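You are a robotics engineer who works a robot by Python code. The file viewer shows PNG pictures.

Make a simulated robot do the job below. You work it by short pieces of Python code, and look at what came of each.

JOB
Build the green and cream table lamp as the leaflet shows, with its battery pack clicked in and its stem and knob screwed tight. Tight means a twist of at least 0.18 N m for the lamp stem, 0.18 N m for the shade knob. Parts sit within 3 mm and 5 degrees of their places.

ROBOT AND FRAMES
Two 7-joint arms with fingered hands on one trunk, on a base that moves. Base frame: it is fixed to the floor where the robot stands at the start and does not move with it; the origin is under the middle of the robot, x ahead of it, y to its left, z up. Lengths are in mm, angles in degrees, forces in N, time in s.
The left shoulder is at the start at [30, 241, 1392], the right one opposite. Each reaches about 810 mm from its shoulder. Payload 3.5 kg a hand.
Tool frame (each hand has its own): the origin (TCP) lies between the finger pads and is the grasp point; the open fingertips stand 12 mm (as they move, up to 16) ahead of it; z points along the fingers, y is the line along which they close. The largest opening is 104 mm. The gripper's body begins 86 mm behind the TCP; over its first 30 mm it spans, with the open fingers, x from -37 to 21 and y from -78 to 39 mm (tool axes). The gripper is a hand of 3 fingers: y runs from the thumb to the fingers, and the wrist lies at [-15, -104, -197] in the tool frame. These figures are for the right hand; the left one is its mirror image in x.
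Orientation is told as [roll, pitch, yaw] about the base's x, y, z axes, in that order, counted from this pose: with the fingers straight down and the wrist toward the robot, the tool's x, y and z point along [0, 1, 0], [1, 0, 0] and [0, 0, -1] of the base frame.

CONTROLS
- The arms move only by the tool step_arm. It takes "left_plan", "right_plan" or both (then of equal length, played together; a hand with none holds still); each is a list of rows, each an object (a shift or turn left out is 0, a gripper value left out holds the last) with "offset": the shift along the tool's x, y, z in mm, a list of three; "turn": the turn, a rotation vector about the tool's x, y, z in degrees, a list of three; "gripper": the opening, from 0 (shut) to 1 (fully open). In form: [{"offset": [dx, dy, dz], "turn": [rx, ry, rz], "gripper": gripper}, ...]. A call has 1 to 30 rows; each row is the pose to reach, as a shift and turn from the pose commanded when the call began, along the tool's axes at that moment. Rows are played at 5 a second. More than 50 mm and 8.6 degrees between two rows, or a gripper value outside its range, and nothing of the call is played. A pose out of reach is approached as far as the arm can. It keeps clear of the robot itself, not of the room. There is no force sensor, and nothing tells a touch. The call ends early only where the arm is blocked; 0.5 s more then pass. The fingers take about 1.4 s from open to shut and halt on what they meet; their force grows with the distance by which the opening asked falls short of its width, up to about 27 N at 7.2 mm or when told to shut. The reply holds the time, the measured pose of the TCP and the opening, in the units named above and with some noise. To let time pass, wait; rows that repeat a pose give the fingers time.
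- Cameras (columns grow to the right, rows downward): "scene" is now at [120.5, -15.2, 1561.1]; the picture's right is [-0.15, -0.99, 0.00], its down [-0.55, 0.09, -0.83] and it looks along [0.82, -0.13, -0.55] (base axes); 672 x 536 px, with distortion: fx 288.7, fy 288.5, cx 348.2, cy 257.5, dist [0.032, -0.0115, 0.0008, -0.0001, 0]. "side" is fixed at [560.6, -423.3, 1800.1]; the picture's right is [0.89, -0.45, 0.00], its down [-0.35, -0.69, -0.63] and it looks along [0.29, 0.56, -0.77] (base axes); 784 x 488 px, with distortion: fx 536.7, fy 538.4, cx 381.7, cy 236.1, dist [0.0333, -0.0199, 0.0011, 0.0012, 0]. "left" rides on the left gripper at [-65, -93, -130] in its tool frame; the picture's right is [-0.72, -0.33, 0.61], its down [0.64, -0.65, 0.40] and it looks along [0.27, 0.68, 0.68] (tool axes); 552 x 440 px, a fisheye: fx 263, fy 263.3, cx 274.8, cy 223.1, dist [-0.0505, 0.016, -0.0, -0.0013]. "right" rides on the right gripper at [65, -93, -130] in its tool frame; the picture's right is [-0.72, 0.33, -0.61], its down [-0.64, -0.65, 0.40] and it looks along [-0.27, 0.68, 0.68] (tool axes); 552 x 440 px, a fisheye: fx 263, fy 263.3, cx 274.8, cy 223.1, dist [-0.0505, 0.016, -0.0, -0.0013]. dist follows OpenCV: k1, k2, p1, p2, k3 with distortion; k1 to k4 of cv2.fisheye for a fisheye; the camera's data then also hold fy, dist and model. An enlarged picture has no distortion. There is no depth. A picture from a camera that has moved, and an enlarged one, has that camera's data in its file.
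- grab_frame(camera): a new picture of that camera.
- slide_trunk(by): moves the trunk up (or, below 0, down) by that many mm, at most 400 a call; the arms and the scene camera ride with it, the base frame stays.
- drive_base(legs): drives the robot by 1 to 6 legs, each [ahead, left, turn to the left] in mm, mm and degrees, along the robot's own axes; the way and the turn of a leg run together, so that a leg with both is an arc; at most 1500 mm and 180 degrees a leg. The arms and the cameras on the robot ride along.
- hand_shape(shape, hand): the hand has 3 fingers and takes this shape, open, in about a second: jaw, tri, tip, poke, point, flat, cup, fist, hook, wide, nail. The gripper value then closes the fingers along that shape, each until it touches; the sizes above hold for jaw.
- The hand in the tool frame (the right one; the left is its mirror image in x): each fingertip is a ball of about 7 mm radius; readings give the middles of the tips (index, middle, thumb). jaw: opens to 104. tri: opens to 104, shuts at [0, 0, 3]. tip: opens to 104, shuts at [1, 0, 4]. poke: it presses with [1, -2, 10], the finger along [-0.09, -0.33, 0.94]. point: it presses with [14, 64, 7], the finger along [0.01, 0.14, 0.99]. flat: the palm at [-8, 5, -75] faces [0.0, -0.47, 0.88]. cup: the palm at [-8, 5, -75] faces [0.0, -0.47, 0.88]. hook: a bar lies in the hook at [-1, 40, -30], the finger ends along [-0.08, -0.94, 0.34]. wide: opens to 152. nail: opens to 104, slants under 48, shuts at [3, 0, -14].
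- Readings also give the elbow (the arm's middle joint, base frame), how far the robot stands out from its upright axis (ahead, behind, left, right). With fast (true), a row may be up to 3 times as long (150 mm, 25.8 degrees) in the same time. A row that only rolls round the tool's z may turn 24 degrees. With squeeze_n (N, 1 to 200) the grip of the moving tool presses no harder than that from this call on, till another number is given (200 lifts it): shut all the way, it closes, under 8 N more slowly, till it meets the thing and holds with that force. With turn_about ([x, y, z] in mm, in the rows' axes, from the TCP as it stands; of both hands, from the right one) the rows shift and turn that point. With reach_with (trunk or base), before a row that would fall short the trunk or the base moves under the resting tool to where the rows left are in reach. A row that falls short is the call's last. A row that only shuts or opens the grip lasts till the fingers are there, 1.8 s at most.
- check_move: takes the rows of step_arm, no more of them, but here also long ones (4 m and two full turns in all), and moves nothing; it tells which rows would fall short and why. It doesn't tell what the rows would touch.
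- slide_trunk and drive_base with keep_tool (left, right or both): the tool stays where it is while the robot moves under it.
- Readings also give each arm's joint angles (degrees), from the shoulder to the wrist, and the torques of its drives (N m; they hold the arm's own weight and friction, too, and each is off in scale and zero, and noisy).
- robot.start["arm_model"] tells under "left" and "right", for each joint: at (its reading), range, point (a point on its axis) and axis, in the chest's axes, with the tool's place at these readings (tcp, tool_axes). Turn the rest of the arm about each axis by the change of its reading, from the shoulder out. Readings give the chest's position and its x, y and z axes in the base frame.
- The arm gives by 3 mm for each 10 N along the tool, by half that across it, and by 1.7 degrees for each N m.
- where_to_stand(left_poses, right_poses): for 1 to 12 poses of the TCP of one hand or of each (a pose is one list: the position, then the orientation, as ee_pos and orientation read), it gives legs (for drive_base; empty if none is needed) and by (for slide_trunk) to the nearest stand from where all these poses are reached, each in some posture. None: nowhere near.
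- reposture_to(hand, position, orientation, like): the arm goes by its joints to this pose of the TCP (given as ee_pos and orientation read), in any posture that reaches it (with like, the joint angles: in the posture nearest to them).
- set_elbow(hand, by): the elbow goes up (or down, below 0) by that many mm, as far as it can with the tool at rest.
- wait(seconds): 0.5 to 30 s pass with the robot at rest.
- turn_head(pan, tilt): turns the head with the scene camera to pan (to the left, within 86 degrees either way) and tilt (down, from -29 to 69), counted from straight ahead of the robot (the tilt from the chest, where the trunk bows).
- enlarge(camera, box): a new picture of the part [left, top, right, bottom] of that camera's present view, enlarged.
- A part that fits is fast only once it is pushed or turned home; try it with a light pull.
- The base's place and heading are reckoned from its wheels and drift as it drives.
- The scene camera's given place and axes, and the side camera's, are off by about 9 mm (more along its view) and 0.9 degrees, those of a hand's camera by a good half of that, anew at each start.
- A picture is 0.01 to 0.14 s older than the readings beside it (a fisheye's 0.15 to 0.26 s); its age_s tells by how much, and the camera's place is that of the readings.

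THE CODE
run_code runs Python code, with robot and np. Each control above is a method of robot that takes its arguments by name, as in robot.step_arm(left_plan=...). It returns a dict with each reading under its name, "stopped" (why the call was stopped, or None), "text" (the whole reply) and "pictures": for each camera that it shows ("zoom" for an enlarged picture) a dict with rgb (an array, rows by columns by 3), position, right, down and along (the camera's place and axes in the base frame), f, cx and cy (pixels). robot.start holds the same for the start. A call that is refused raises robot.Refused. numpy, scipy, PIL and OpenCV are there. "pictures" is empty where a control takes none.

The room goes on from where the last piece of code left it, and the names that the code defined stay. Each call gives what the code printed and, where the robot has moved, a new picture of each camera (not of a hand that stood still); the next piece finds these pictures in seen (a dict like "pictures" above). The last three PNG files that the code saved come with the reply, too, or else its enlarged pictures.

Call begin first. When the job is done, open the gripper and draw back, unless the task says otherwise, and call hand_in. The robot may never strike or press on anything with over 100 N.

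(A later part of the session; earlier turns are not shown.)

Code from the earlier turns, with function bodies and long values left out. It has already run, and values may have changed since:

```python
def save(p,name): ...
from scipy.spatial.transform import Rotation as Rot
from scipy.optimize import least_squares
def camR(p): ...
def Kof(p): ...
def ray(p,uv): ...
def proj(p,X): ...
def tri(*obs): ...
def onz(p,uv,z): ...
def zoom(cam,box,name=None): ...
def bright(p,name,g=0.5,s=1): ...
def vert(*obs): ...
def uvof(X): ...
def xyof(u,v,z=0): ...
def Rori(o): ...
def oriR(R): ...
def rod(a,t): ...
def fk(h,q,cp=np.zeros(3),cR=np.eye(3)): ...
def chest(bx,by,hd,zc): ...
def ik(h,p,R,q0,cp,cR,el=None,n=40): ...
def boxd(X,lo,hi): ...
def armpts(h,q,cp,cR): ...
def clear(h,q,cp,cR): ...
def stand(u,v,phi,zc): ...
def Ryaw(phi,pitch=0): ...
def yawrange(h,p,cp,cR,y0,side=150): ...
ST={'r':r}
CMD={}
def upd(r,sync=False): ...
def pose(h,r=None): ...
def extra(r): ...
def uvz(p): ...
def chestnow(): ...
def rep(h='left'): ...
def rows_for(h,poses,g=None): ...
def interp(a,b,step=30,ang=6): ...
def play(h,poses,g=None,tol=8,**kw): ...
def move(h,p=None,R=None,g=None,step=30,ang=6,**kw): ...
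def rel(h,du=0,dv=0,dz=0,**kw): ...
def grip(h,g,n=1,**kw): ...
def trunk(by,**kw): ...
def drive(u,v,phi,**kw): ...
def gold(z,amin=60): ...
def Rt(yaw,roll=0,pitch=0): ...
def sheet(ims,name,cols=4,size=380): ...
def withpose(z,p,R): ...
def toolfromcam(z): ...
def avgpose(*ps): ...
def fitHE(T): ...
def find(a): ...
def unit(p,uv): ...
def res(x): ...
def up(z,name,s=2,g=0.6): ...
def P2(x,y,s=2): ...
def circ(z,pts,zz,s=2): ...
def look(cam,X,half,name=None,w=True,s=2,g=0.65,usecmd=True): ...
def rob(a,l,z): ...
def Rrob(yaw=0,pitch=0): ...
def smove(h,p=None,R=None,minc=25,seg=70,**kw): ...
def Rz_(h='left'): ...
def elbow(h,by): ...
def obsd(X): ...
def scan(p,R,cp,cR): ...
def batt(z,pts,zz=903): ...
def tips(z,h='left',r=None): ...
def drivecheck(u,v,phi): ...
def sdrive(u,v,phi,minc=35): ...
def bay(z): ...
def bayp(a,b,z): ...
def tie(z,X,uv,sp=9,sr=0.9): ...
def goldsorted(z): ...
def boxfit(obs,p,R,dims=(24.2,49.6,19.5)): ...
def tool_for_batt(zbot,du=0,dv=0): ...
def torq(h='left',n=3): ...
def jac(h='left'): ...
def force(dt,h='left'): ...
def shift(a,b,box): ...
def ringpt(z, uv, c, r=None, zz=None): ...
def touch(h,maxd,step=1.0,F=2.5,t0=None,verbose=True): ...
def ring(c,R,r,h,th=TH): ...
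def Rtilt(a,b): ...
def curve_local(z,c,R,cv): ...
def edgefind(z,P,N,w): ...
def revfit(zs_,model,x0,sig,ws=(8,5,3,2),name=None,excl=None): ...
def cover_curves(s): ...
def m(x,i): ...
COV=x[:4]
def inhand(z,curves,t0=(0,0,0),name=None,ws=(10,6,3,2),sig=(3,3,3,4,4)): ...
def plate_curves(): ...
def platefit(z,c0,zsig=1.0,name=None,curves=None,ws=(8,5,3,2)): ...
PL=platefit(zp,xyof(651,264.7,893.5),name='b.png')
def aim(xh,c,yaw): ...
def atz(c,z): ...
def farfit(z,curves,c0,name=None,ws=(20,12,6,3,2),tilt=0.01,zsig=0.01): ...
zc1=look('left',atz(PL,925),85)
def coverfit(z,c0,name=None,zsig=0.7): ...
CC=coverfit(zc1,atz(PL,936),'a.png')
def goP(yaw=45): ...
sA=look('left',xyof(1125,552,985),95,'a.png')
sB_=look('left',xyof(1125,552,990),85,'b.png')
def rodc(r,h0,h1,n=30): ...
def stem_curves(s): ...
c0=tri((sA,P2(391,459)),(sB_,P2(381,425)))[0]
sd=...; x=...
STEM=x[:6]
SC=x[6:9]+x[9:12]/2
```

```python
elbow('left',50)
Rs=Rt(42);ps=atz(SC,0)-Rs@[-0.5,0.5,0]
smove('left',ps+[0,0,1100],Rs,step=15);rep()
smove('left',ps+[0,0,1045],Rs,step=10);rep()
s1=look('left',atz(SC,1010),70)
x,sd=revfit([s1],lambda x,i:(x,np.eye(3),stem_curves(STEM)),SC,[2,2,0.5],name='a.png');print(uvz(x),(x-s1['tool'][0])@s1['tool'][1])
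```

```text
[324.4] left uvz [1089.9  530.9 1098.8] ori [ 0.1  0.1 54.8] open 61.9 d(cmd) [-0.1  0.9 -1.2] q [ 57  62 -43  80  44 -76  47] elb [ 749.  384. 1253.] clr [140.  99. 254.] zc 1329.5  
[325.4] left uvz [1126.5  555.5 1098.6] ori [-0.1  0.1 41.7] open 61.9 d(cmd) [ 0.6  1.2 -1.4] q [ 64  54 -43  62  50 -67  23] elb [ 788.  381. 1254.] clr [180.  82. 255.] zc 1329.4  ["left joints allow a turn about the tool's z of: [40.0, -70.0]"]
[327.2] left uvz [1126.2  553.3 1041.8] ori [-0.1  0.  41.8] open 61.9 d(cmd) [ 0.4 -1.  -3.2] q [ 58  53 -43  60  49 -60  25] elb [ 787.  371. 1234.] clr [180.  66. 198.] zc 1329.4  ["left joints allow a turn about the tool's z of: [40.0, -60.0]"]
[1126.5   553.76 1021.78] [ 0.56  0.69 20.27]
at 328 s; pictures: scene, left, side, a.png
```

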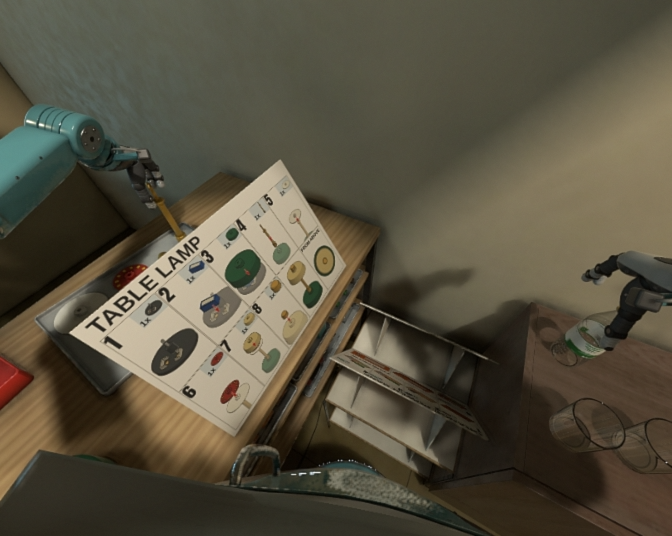

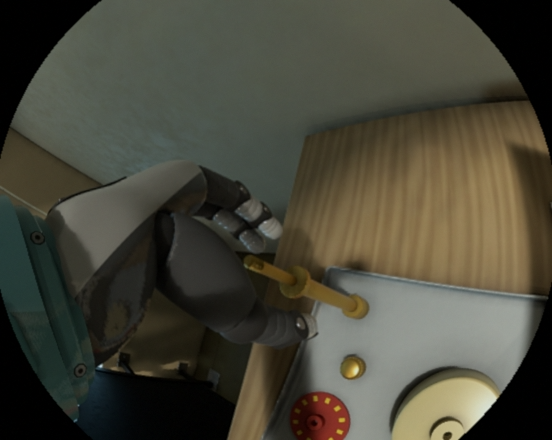

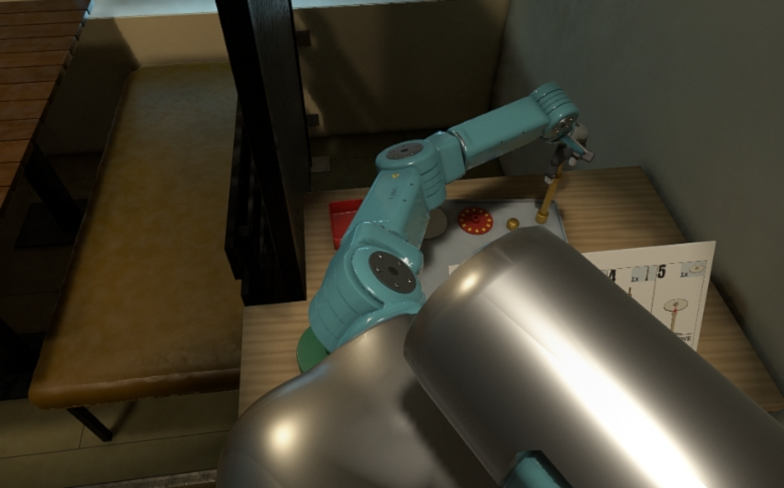

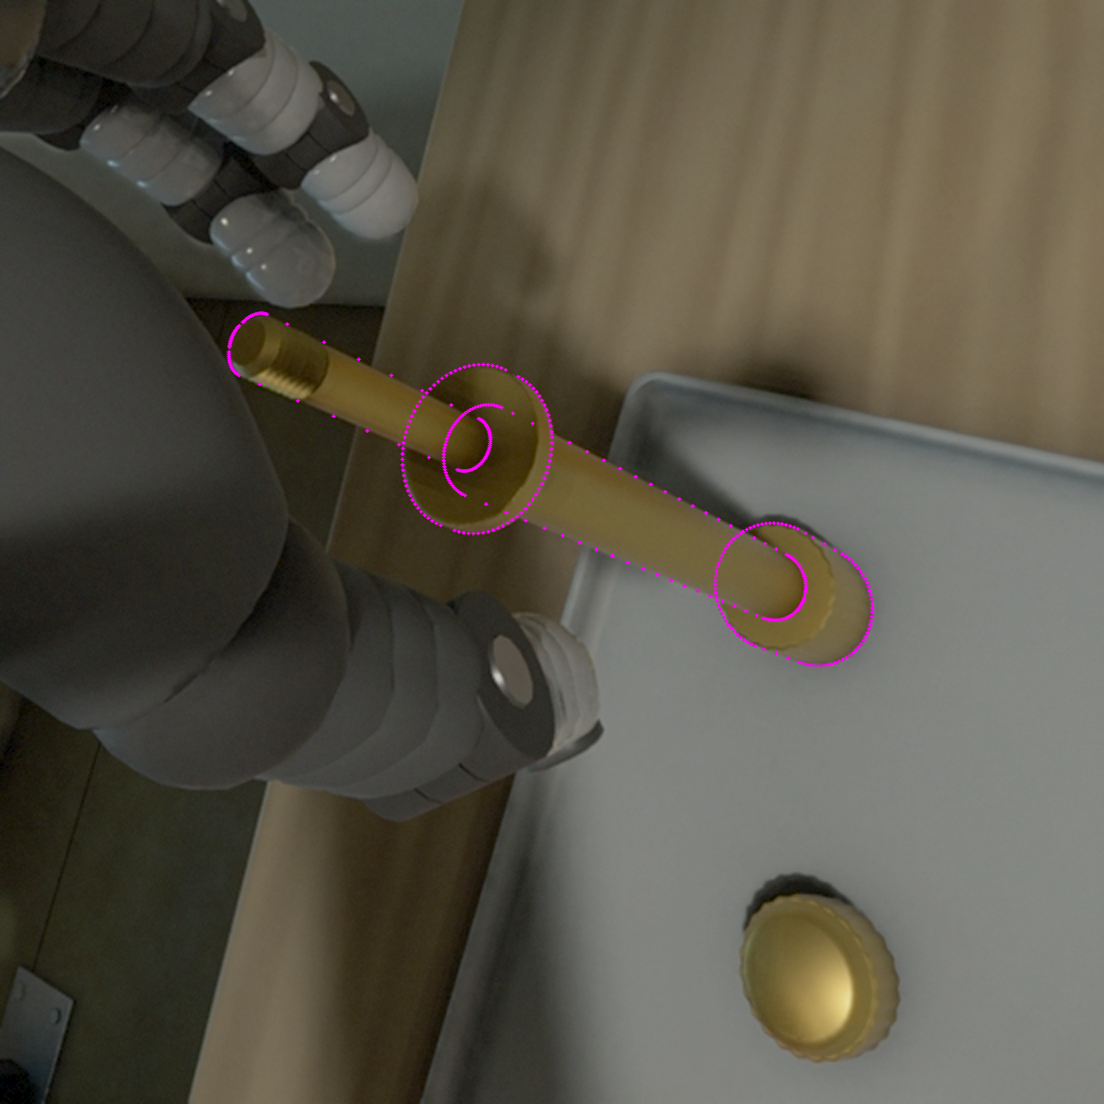

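```python
move('left',CMD['left'][0]+0.8*Rs[:,0]+[0,0,-20],step=6);grip('left',0.38,1)
rel('left',dz=-12,step=3);rep()
s1=look('left',atz(SC,990),70)
x,sd=revfit([s1],lambda x,i:(x,np.eye(3),stem_curves(STEM)),SC,[2,2,0.5],name='a.png');print(uvz(x),(x-s1['tool'][0])@s1['tool'][1])
xt=(x-s1['tool'][0])@s1['tool'][1]
if np.linalg.norm(xt[:2]-[-0.4,0.5])<1.3:
    grip('left',0.0,2,squeeze_n=5);rep();print(ST['r']['left_fingertips'])
    s2=look('left',atz(SC,990),70);xs=inhand(s2,stem_curves(STEM),xt,name='b.png',sig=(2,2,0.7,2,2))
```

```text
[331.2] left uvz [1126.   553.7 1010.3] ori [-0.1  0.  41.8] open 39.0 d(cmd) [ 0.7 -1.2 -2.7] q [ 55  51 -43  57  48 -56  24] elb [ 788.  368. 1218.] clr [185.  55. 166.] zc 1329.4  ["left joints allow a turn about the tool's z of: [30.0, -60.0]"]
[1126.81  554.   1021.15] [ -0.65   0.57 -10.58]
[333.8] left uvz [1126.1  553.8 1010.3] ori [-0.1  0.  41.8] open 6.1 d(cmd) [ 0.9 -1.2 -2.7] q [ 55  51 -43  57  48 -56  24] elb [ 788.  368. 1218.] clr [185.  55. 167.] zc 1329.4  ["left joints allow a turn about the tool's z of: [30.0, -60.0]"]
[[-8.6, 6.6, 4.1], [8.7, 10.4, 4.3], [-0.3, -14.8, 3.0]]
in hand [  1.9   -0.84 -10.3   -0.5   -1.03] [0.17 0.25 0.31 0.07 0.05]
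at 334 s; pictures: scene, left, side, a.png, b.png
```

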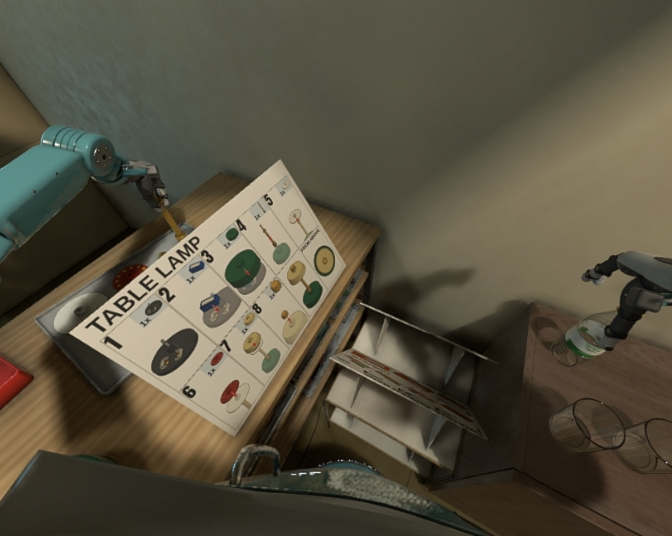

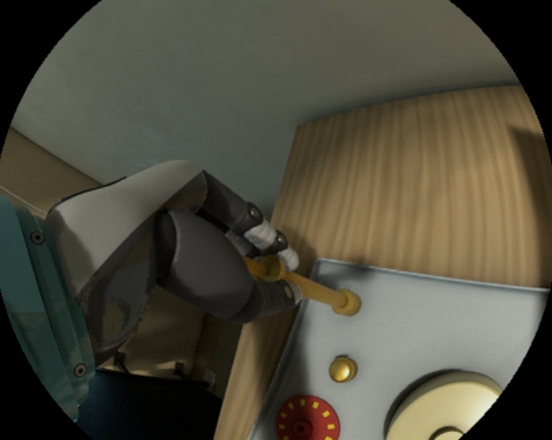

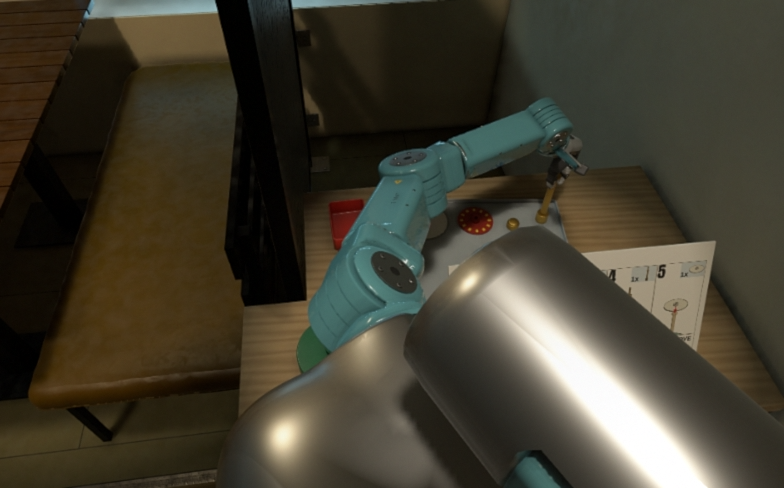

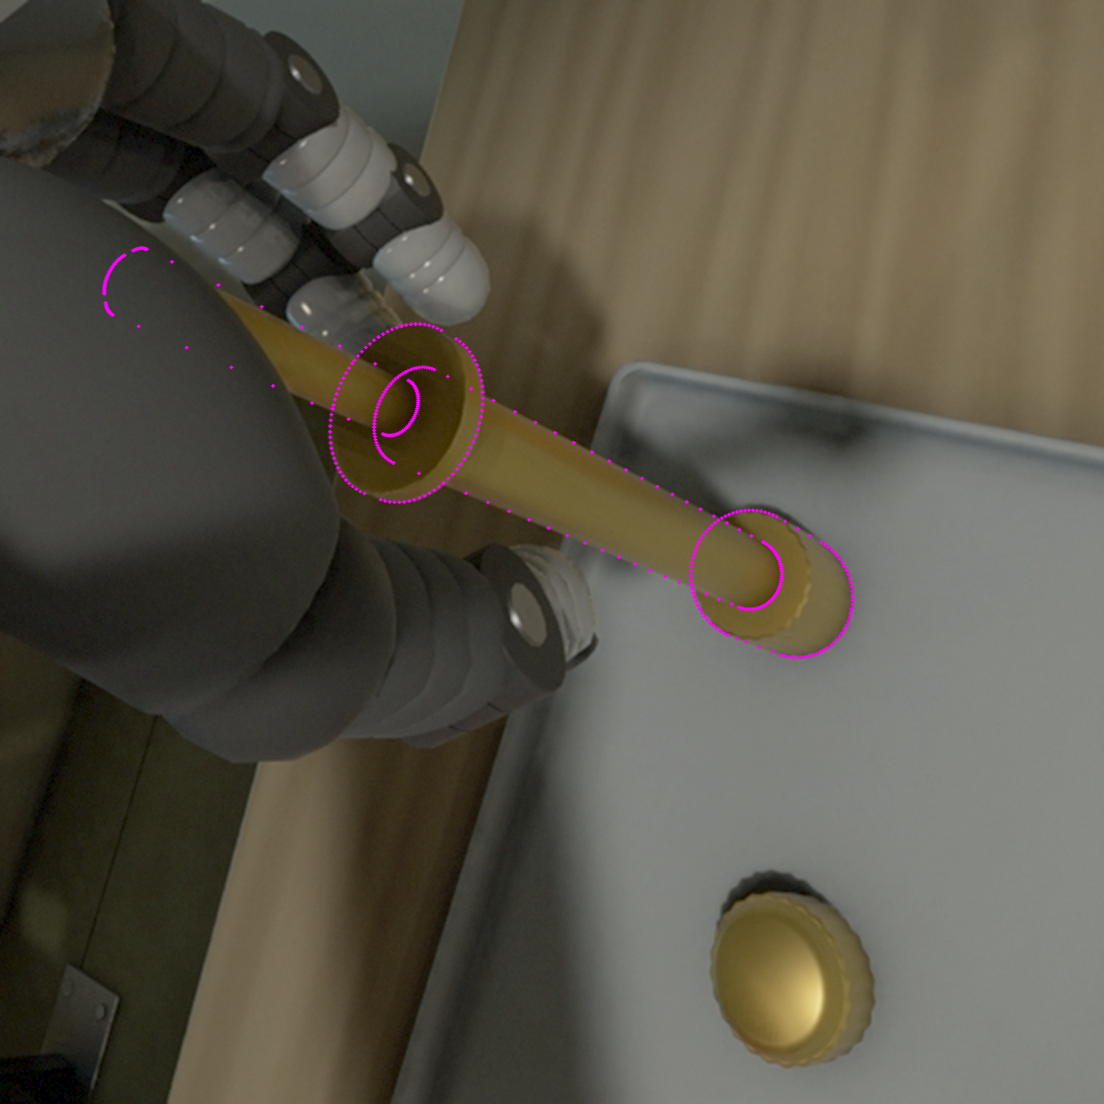

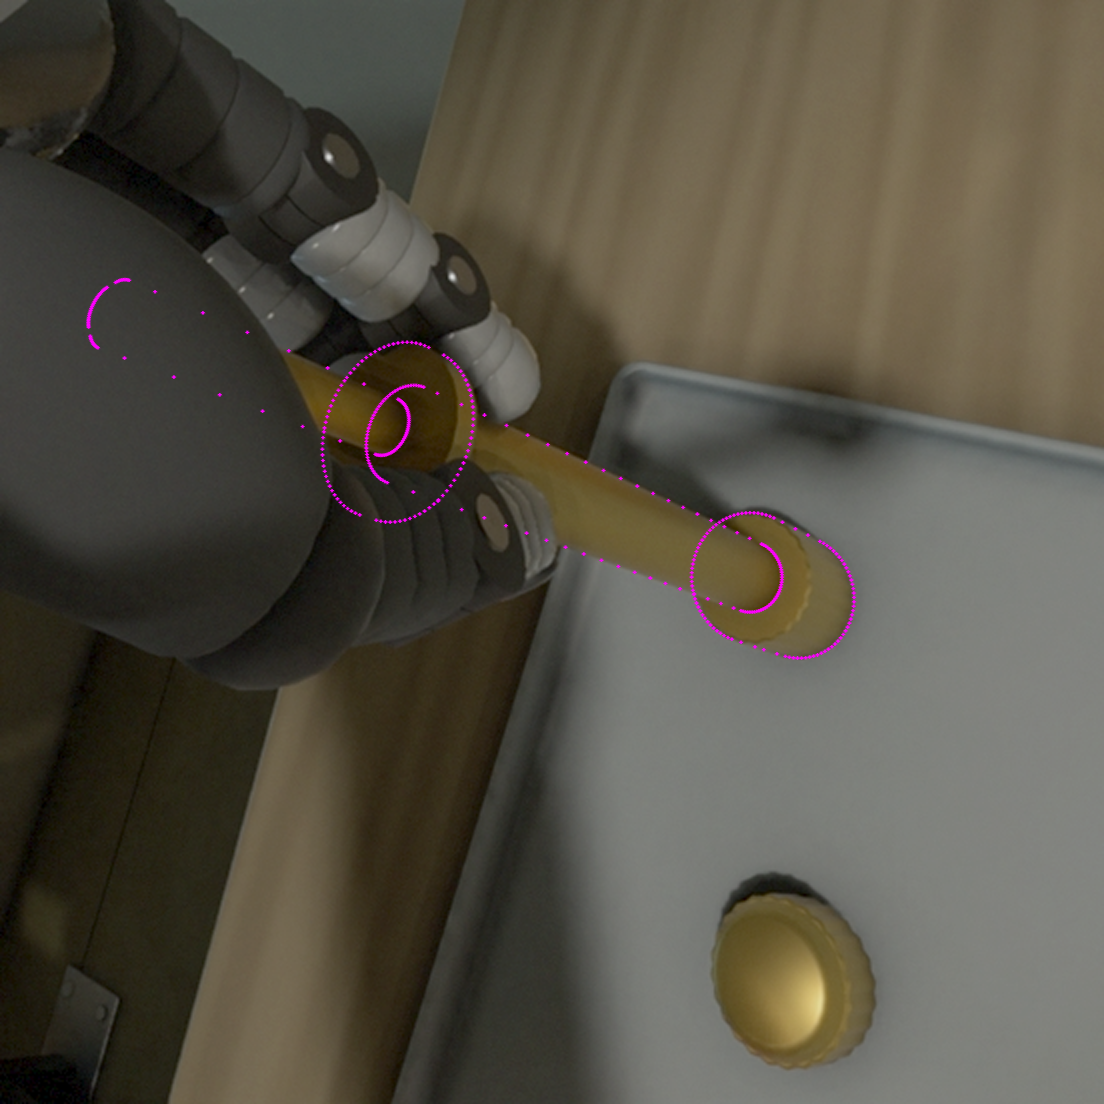

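```python
grip('left',0.0,2,squeeze_n=12);print(ST['r']['left_opening'],ST['r']['left_fingertips'])
s2=look('left',atz(SC,990),70);xs=inhand(s2,stem_curves(STEM),xs,sig=(2,2,0.7,2,2))
d=np.array([np.radians(xs[4]),-np.radians(xs[3]),0])*139;print('foot offset in tool',d)
move('left',CMD['left'][0]+Rs@d);print(ST['r']['left_opening'],ST['r']['left_fingertips'])
s2=look('left',atz(SC,990),70);xs=inhand(s2,stem_curves(STEM),xs,name='a.png',sig=(2,2,0.7,2,2))
```

```text
4.0 [[-9.2, 4.6, 4.0], [7.5, 8.5, 4.0], [0.3, -13.9, 4.1]]
in hand [  1.96  -0.5  -10.47  -0.23  -1.38] [0.17 0.24 0.31 0.06 0.05]
foot offset in tool [-3.36  0.57  0.  ]
4.5 [[-9.2, 4.6, 4.0], [7.5, 8.5, 4.0], [-0.2, -13.4, 2.8]]
in hand [  2.06  -0.11 -10.36   0.29   0.04] [0.19 0.26 0.34 0.07 0.05]
at 337 s; pictures: scene, side, a.png
```

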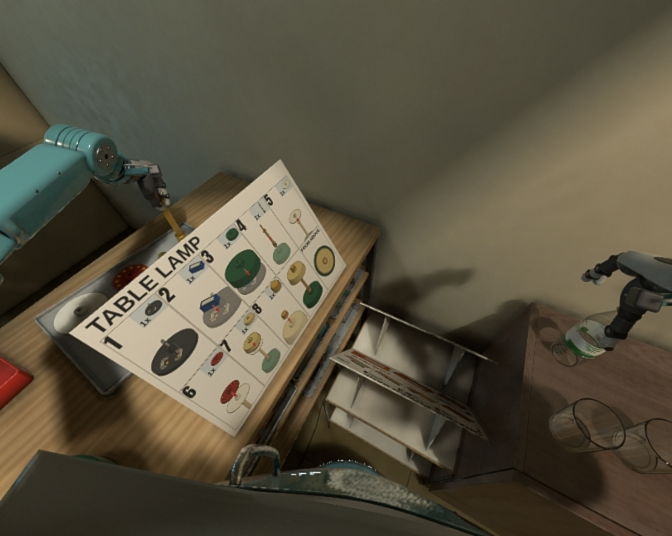

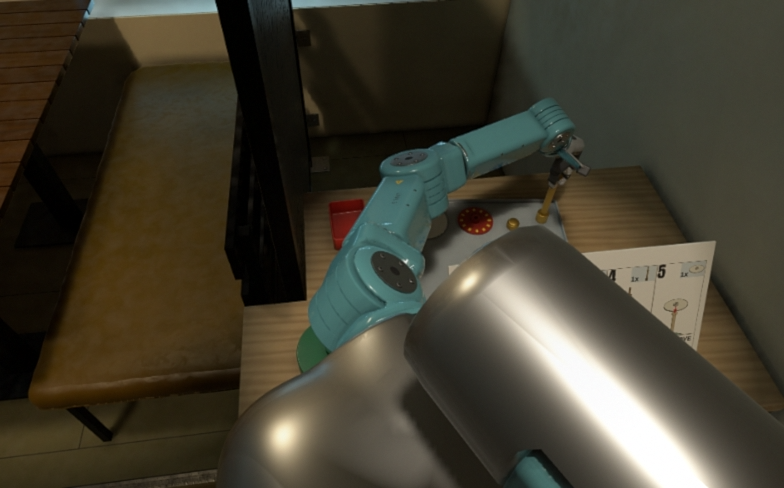

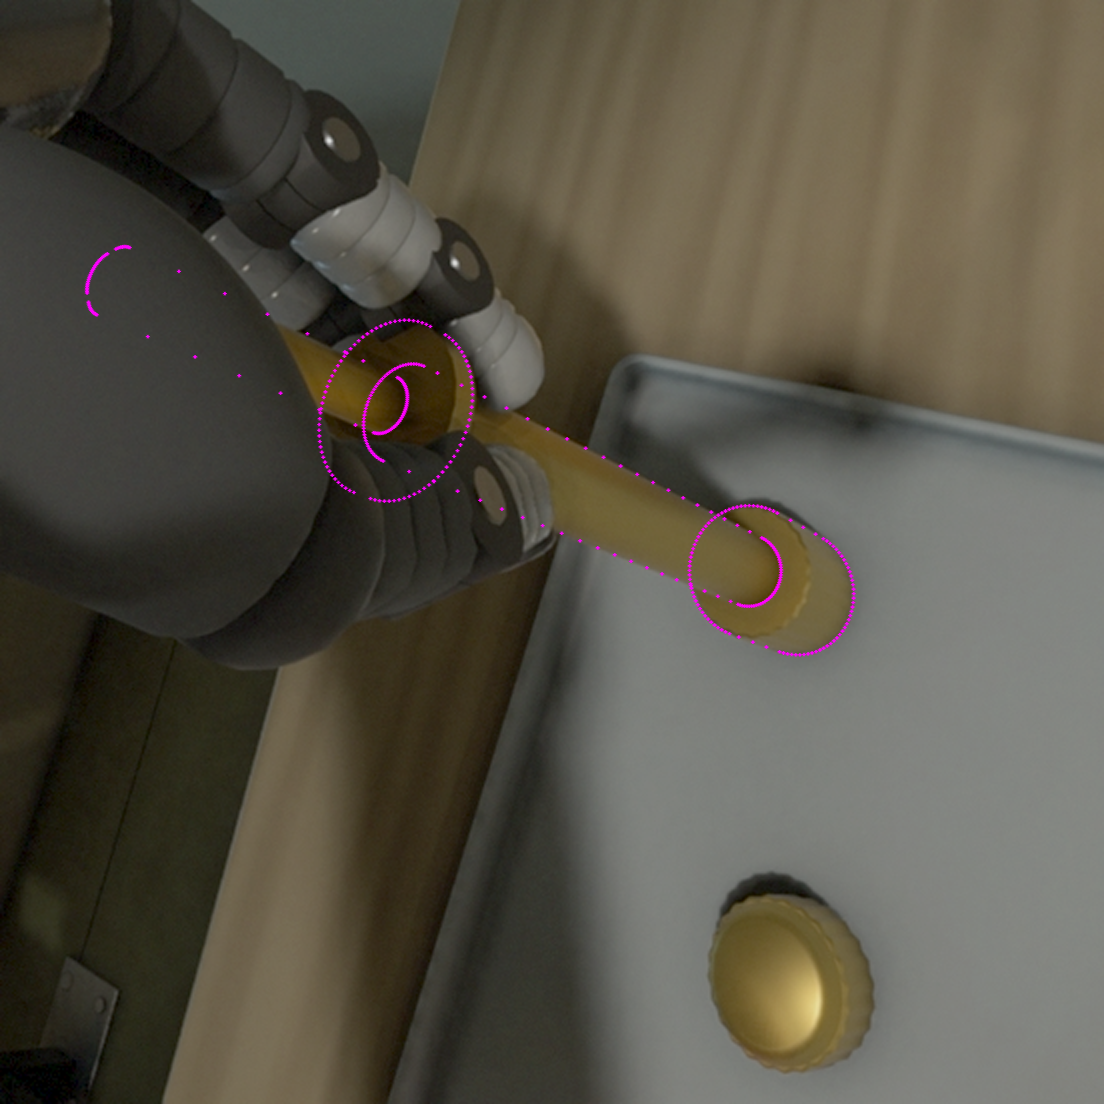

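```python
rel('left',dz=10,step=2.5);s2=look('left',CMD['left'][0]-[0,0,30],70);xs=inhand(s2,stem_curves(STEM),xs,sig=(2,2,1,2,2))
rel('left',dz=70,step=10);rep();s2=look('left',CMD['left'][0]-[0,0,30],70);xs=inhand(s2,stem_curves(STEM),xs,name='a.png',sig=(2,2,1,2,2));print(ST['r']['left_fingertips'])
```

```text
in hand [  3.08   0.9  -10.49   1.17  -0.62] [0.24 0.35 0.44 0.1  0.07]
[340.9] left uvz [1127.8  552.2 1092.2] ori [-0.1  0.1 41.9] open 4.4 d(cmd) [-0.2 -0.6 -0.8] q [ 63  54 -43  63  50 -66  24] elb [ 788.  377. 1252.] clr [179.  80. 247.] zc 1329.8  ["left joints allow a turn about the tool's z of: [40.0, -70.0]"]
in hand [  3.48  -0.05 -10.77   0.19   0.31] [0.23 0.32 0.42 0.09 0.08]
[[-9.0, 4.5, 4.3], [8.1, 8.4, 4.1], [-0.2, -13.4, 2.8]]
at 341 s; pictures: scene, left, side, a.png
```

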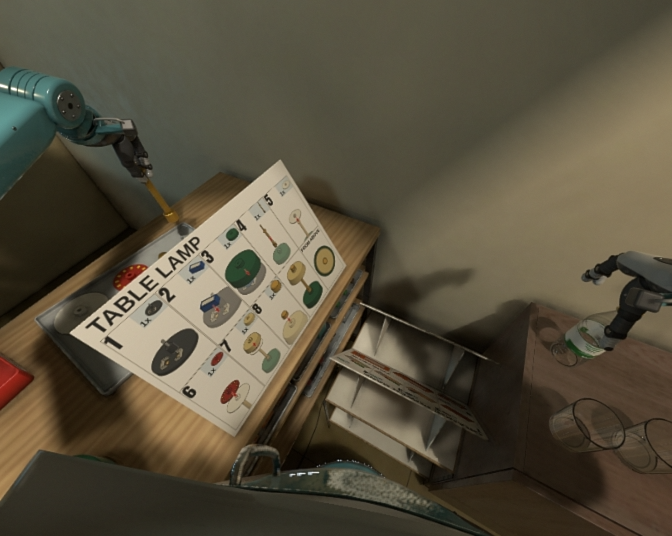

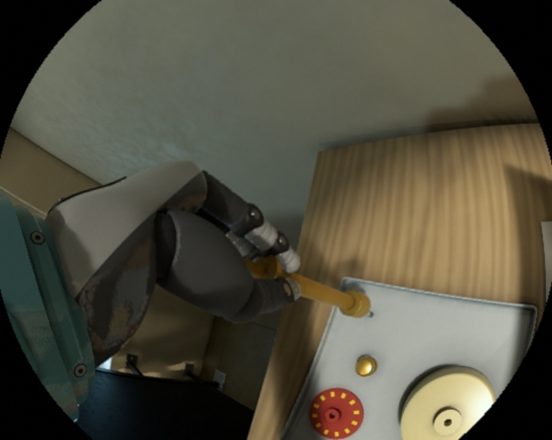

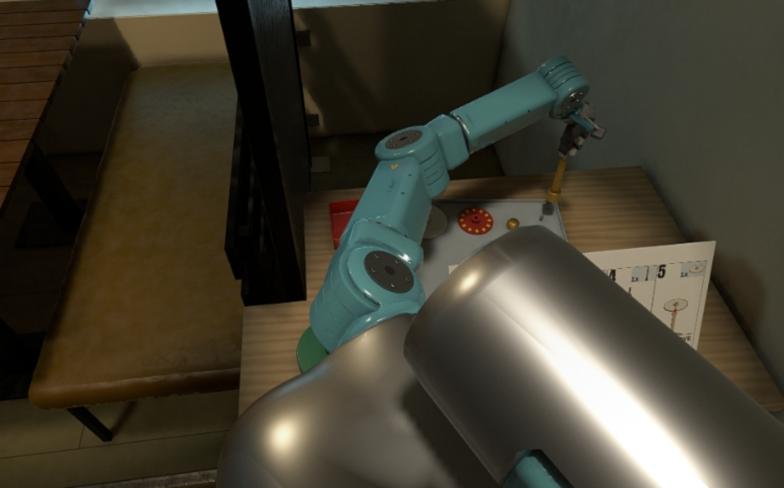

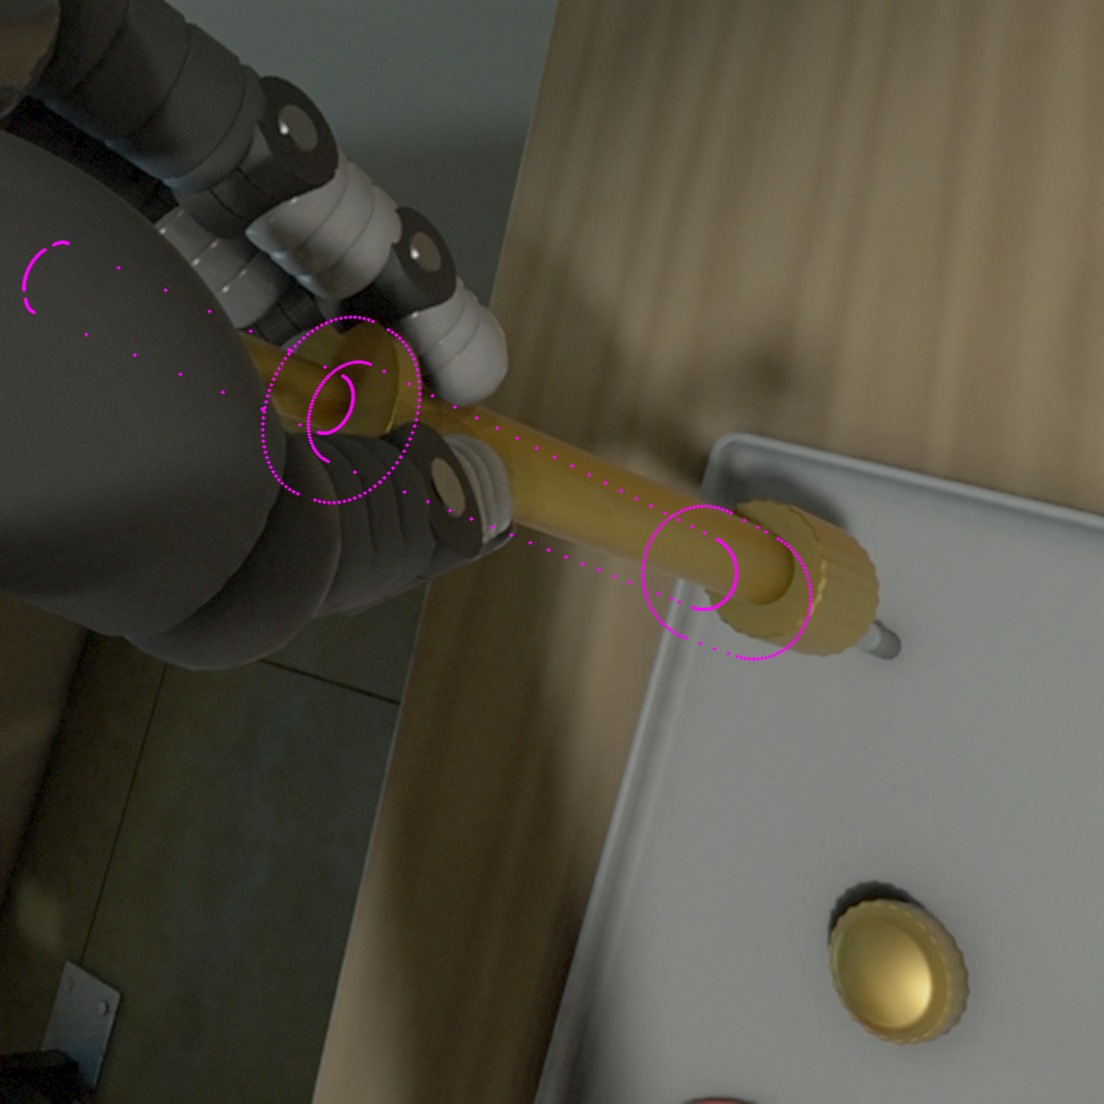

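```python
def steminit(z,collar,knurl,x0):
    p,R=z['tool']
    def f(x):
        c=p+R@x[:3];a=R@Rot.from_rotvec(np.radians([x[3],x[4],0])).as_matrix()@[0,0,1]
        return np.r_[proj(z,c)-collar,proj(z,c+a*115.8)-knurl,(x[2]-x0[2])*5]
    return least_squares(f,x0).x
x0=steminit(s2,P2(343,388),P2(764,568),np.array([2,0,-10.4,0,0]));print(x0)
xs=inhand(s2,stem_curves(STEM),x0,sig=(2,2,1,2,2))
robot.wait(seconds=4)
s3=look('left',CMD['left'][0]-[0,0,30],70);xs=inhand(s3,stem_curves(STEM),xs,name='a.png',sig=(2,2,1,2,2))
zs=look('scene',CMD['left'][0]-[0,0,30],110,'b.png',w=False)
```

```text
[  0.89   0.67 -10.4    3.61  -3.89]
in hand [  3.15   0.53 -10.36   3.2   -4.74] [0.18 0.28 0.35 0.08 0.06]
in hand [  3.15  -0.14 -10.87   2.97  -4.96] [0.2  0.28 0.35 0.08 0.06]
at 346 s; pictures: scene, side, a.png, b.png
```

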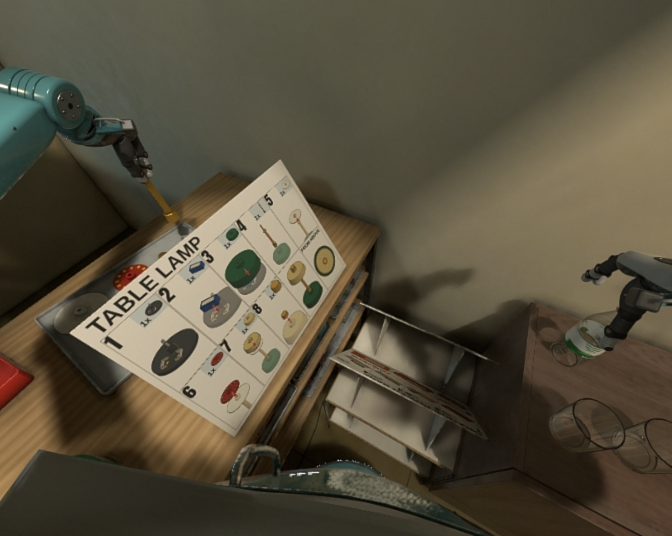

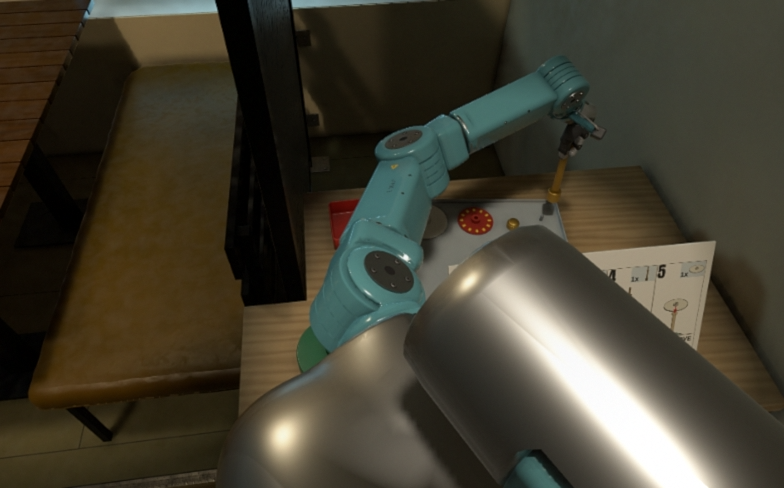

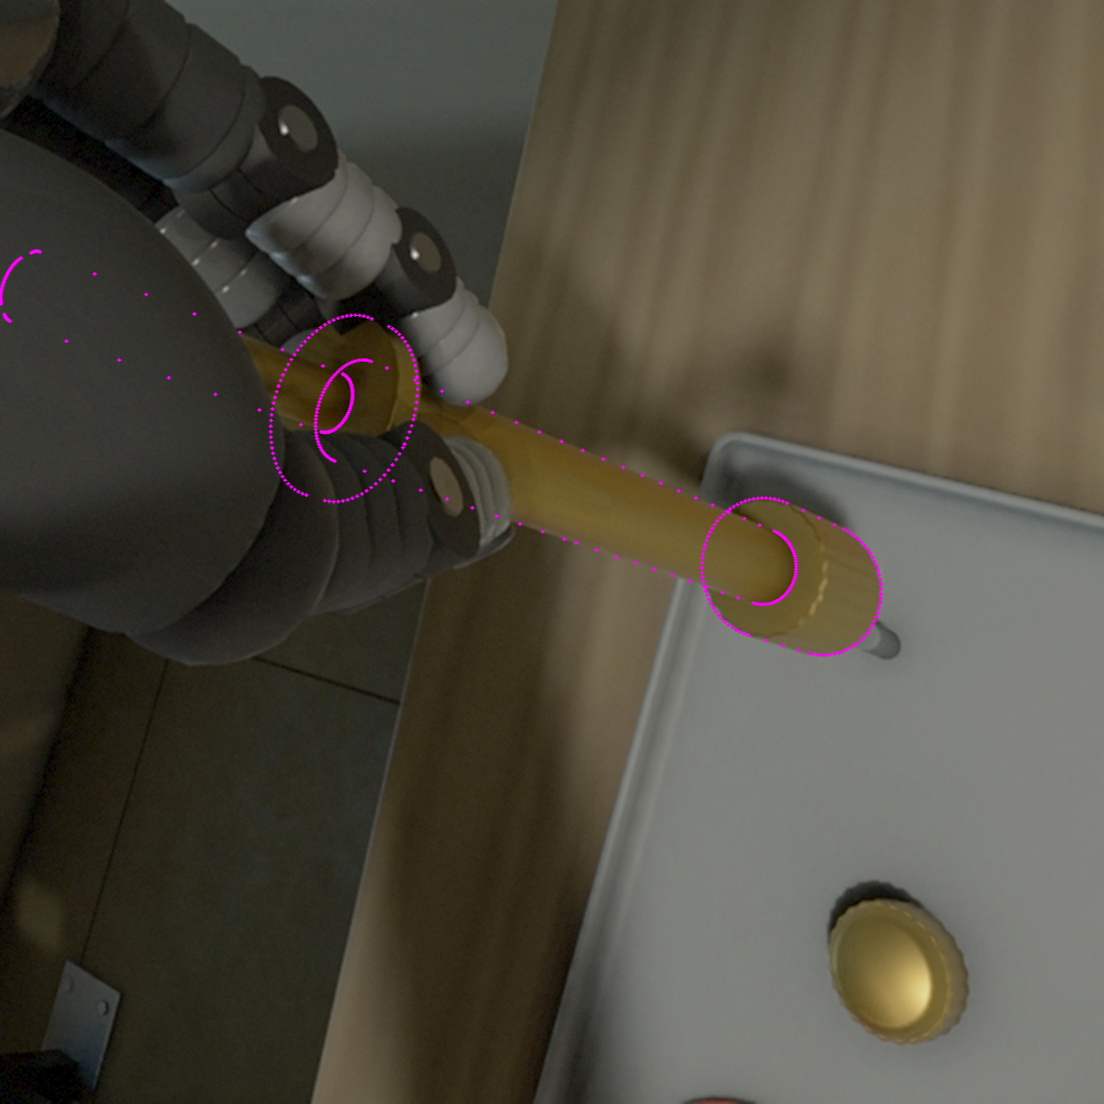

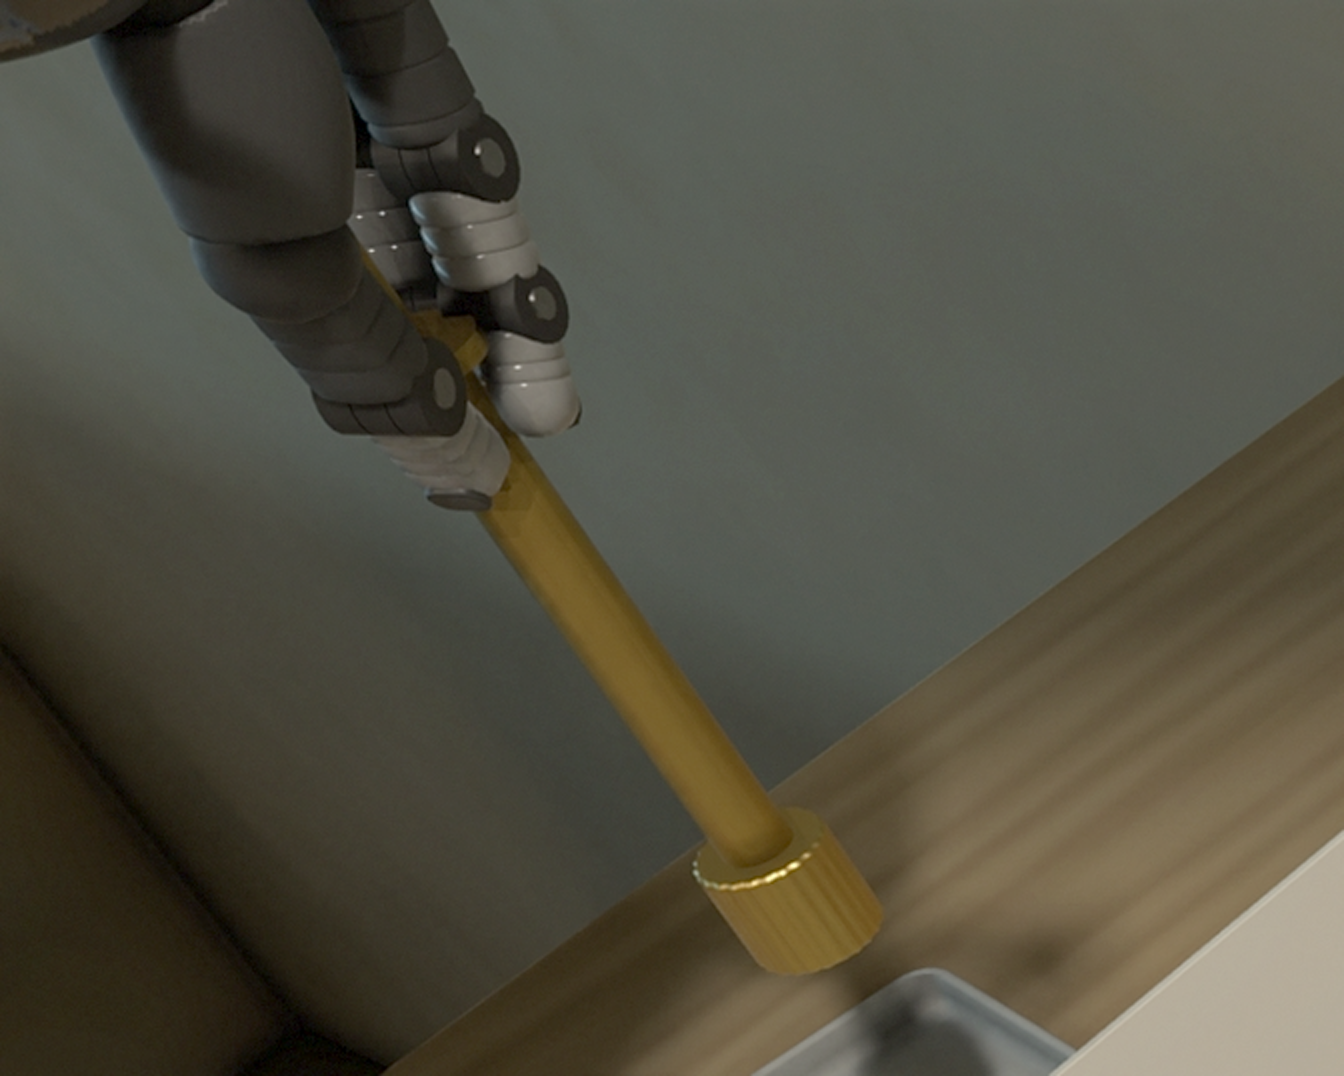

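```python
def goA(zc=1450,ztool=1250,g=None):
    r_=ST['r'];dz=zc-r_['chest position'][2]
    smove('left',xyof(1030,500,ztool-dz),Rt(42),step=20)
    trunk(dz)
    drive(737,-145,30,keep_tool='left');rep()
    smove('left',rob(450,260,ztool),Rrob(),step=20);rep()
    c=drivecheck(620,-158,45)
    if c['left'][0]<70: elbow('left',-60)
    sdrive(620,-158,45);sdrive(505,-150,60);rep()
goA(1480,1310)
s3=look('left',CMD['left'][0]-[0,0,30],70);xs=inhand(s3,stem_curves(STEM),xs,name='a.png',sig=(2,2,1,2,2))
```

```text
trunk [637.5, -393.2, 1478.1] None []
base [ 740.49 -144.85] 30.1 None []
[353.3] left uvz [1029.7  500.1 1308.8] ori [ 0.1 -0.1 41.9] open 5.2 d(cmd) [0. 0. 0.] q [ 60  48 -34  82  45 -84  25] elb [ 701.  356. 1393.] clr [118. 226. 453.] zc 1479.1  
[357.2] left uvz [ 998.4  305.  1310.9] ori [ 0.2  0.  30.2] open 4.9 d(cmd) [-1.  -0.8  0.9] q [  50   49  -33  123   48 -100   46] elb [ 679.  354. 1361.] clr [107. 197. 424.] zc 1479.1  ["left joints allow a turn about the tool's z of: [210.0, -140.0]"]
base [ 617.41 -157.39] 44.4 None []
base [ 506.5  -153.91] 59.5 None []
[360.5] left uvz [ 512.5  369.9 1311.8] ori [ 0.2  0.1 59.5] open 5.2 d(cmd) [0. 0. 0.] q [  50   49  -33  123   48 -100   46] elb [ 210.  253. 1363.] clr [ 76. 366. 467.] zc 1479.6  
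in hand [  4.15   0.21 -11.25   3.29  -5.74] [0.22 0.31 0.4  0.09 0.07]
at 361 s; pictures: scene, right, left, side, a.png
```

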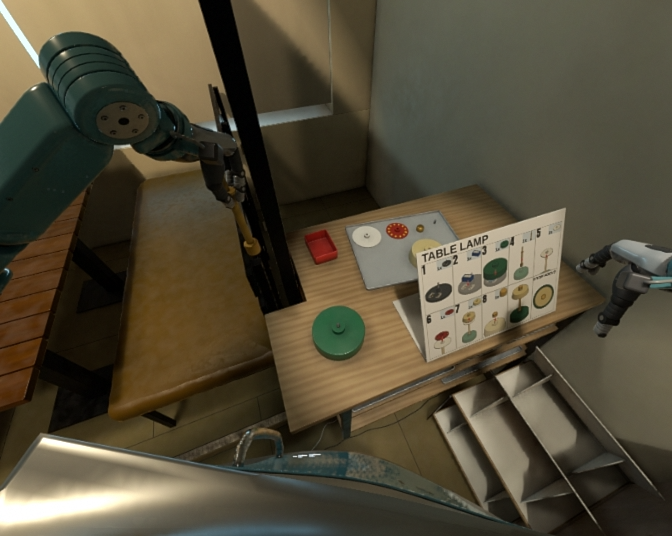

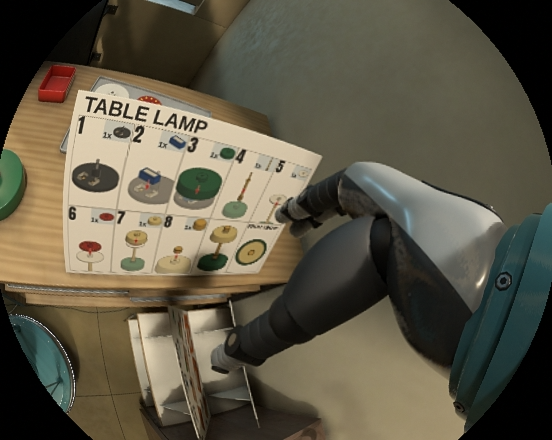

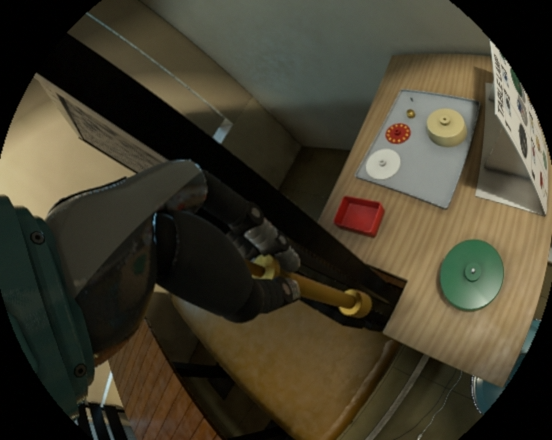

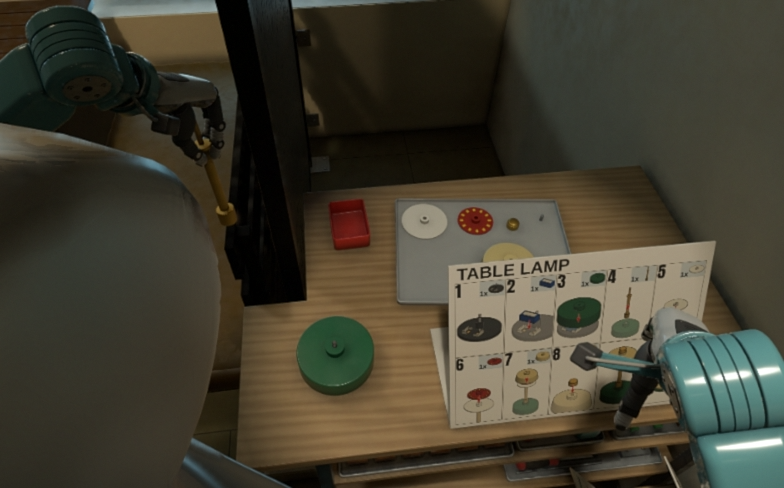

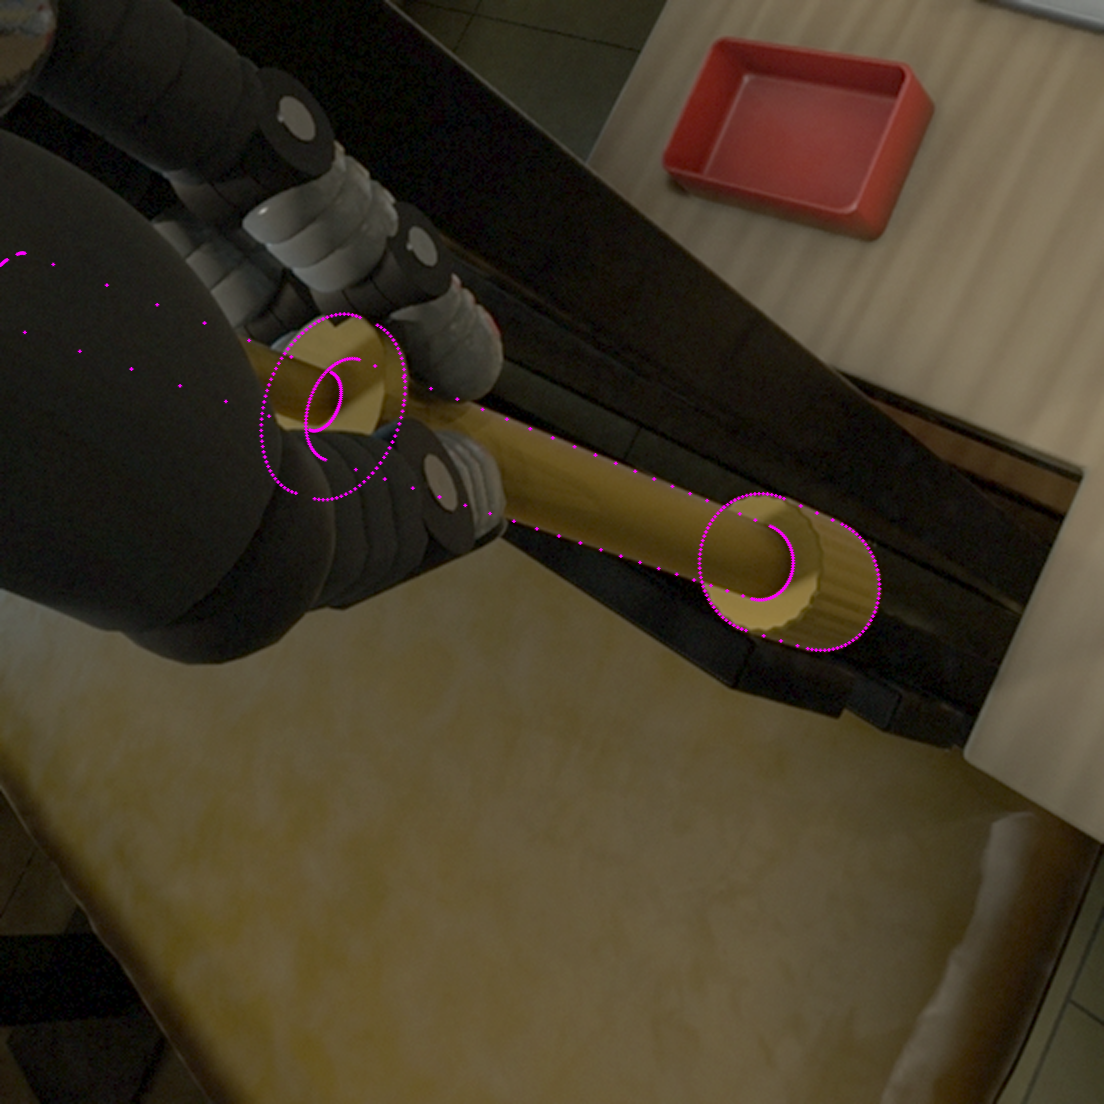

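```python
def stemworld(xs,T):
    p,R=T;c=p+R@xs[:3];a=R@Rot.from_rotvec(np.radians([xs[3],xs[4],0])).as_matrix()@[0,0,1];return c,a,c+a*139.2
smove('left',xyof(620,300,1240),Rt(35),step=25)
trunk(-70)
smove('left',*aim(xs,xyof(651,300,1125),10),step=20);rep()
s3=look('left',CMD['left'][0]-[0,0,30],70);xs=inhand(s3,stem_curves(STEM),xs,sig=(2,2,1,2,2))
zc1=look('left',atz(CC,930),80,w=False);CC=coverfit(zc1,CC,'a.png')
zs=look('scene',atz(CC,1000),130,'b.png',w=False);zd=look('side',atz(CC,1000),150,'c.png',w=False,s=1.5)
print([uvz(a) for a in stemworld(xs,s3['tool'])])
```

```text
trunk [425.9, -317.1, 1408.8] None []
[367.0] left uvz [ 652.7  297.  1111.2] ori [ 6.1 -3.1 10. ] open 5.2 d(cmd) [ 0.7 -0.1 -2.2] q [ 41  34 -46 112  45 -72   4] elb [ 278.  229. 1219.] clr [156. 152. 265.] zc 1408.7  ["left joints allow a turn about the tool's z of: [180.0, -100.0]"]
in hand [  4.27   0.76 -10.54   4.01  -7.58] [0.17 0.24 0.31 0.08 0.06]
cover [653.69 263.67 936.59] [-0.24  0.14]
[array([ 652.26,  300.43, 1123.21]), array([-0.01, -0.03, -1.  ]), array([651.03, 296.2 , 984.08])]
at 367 s; pictures: scene, right, left, side, a.png, b.png, c.png
```

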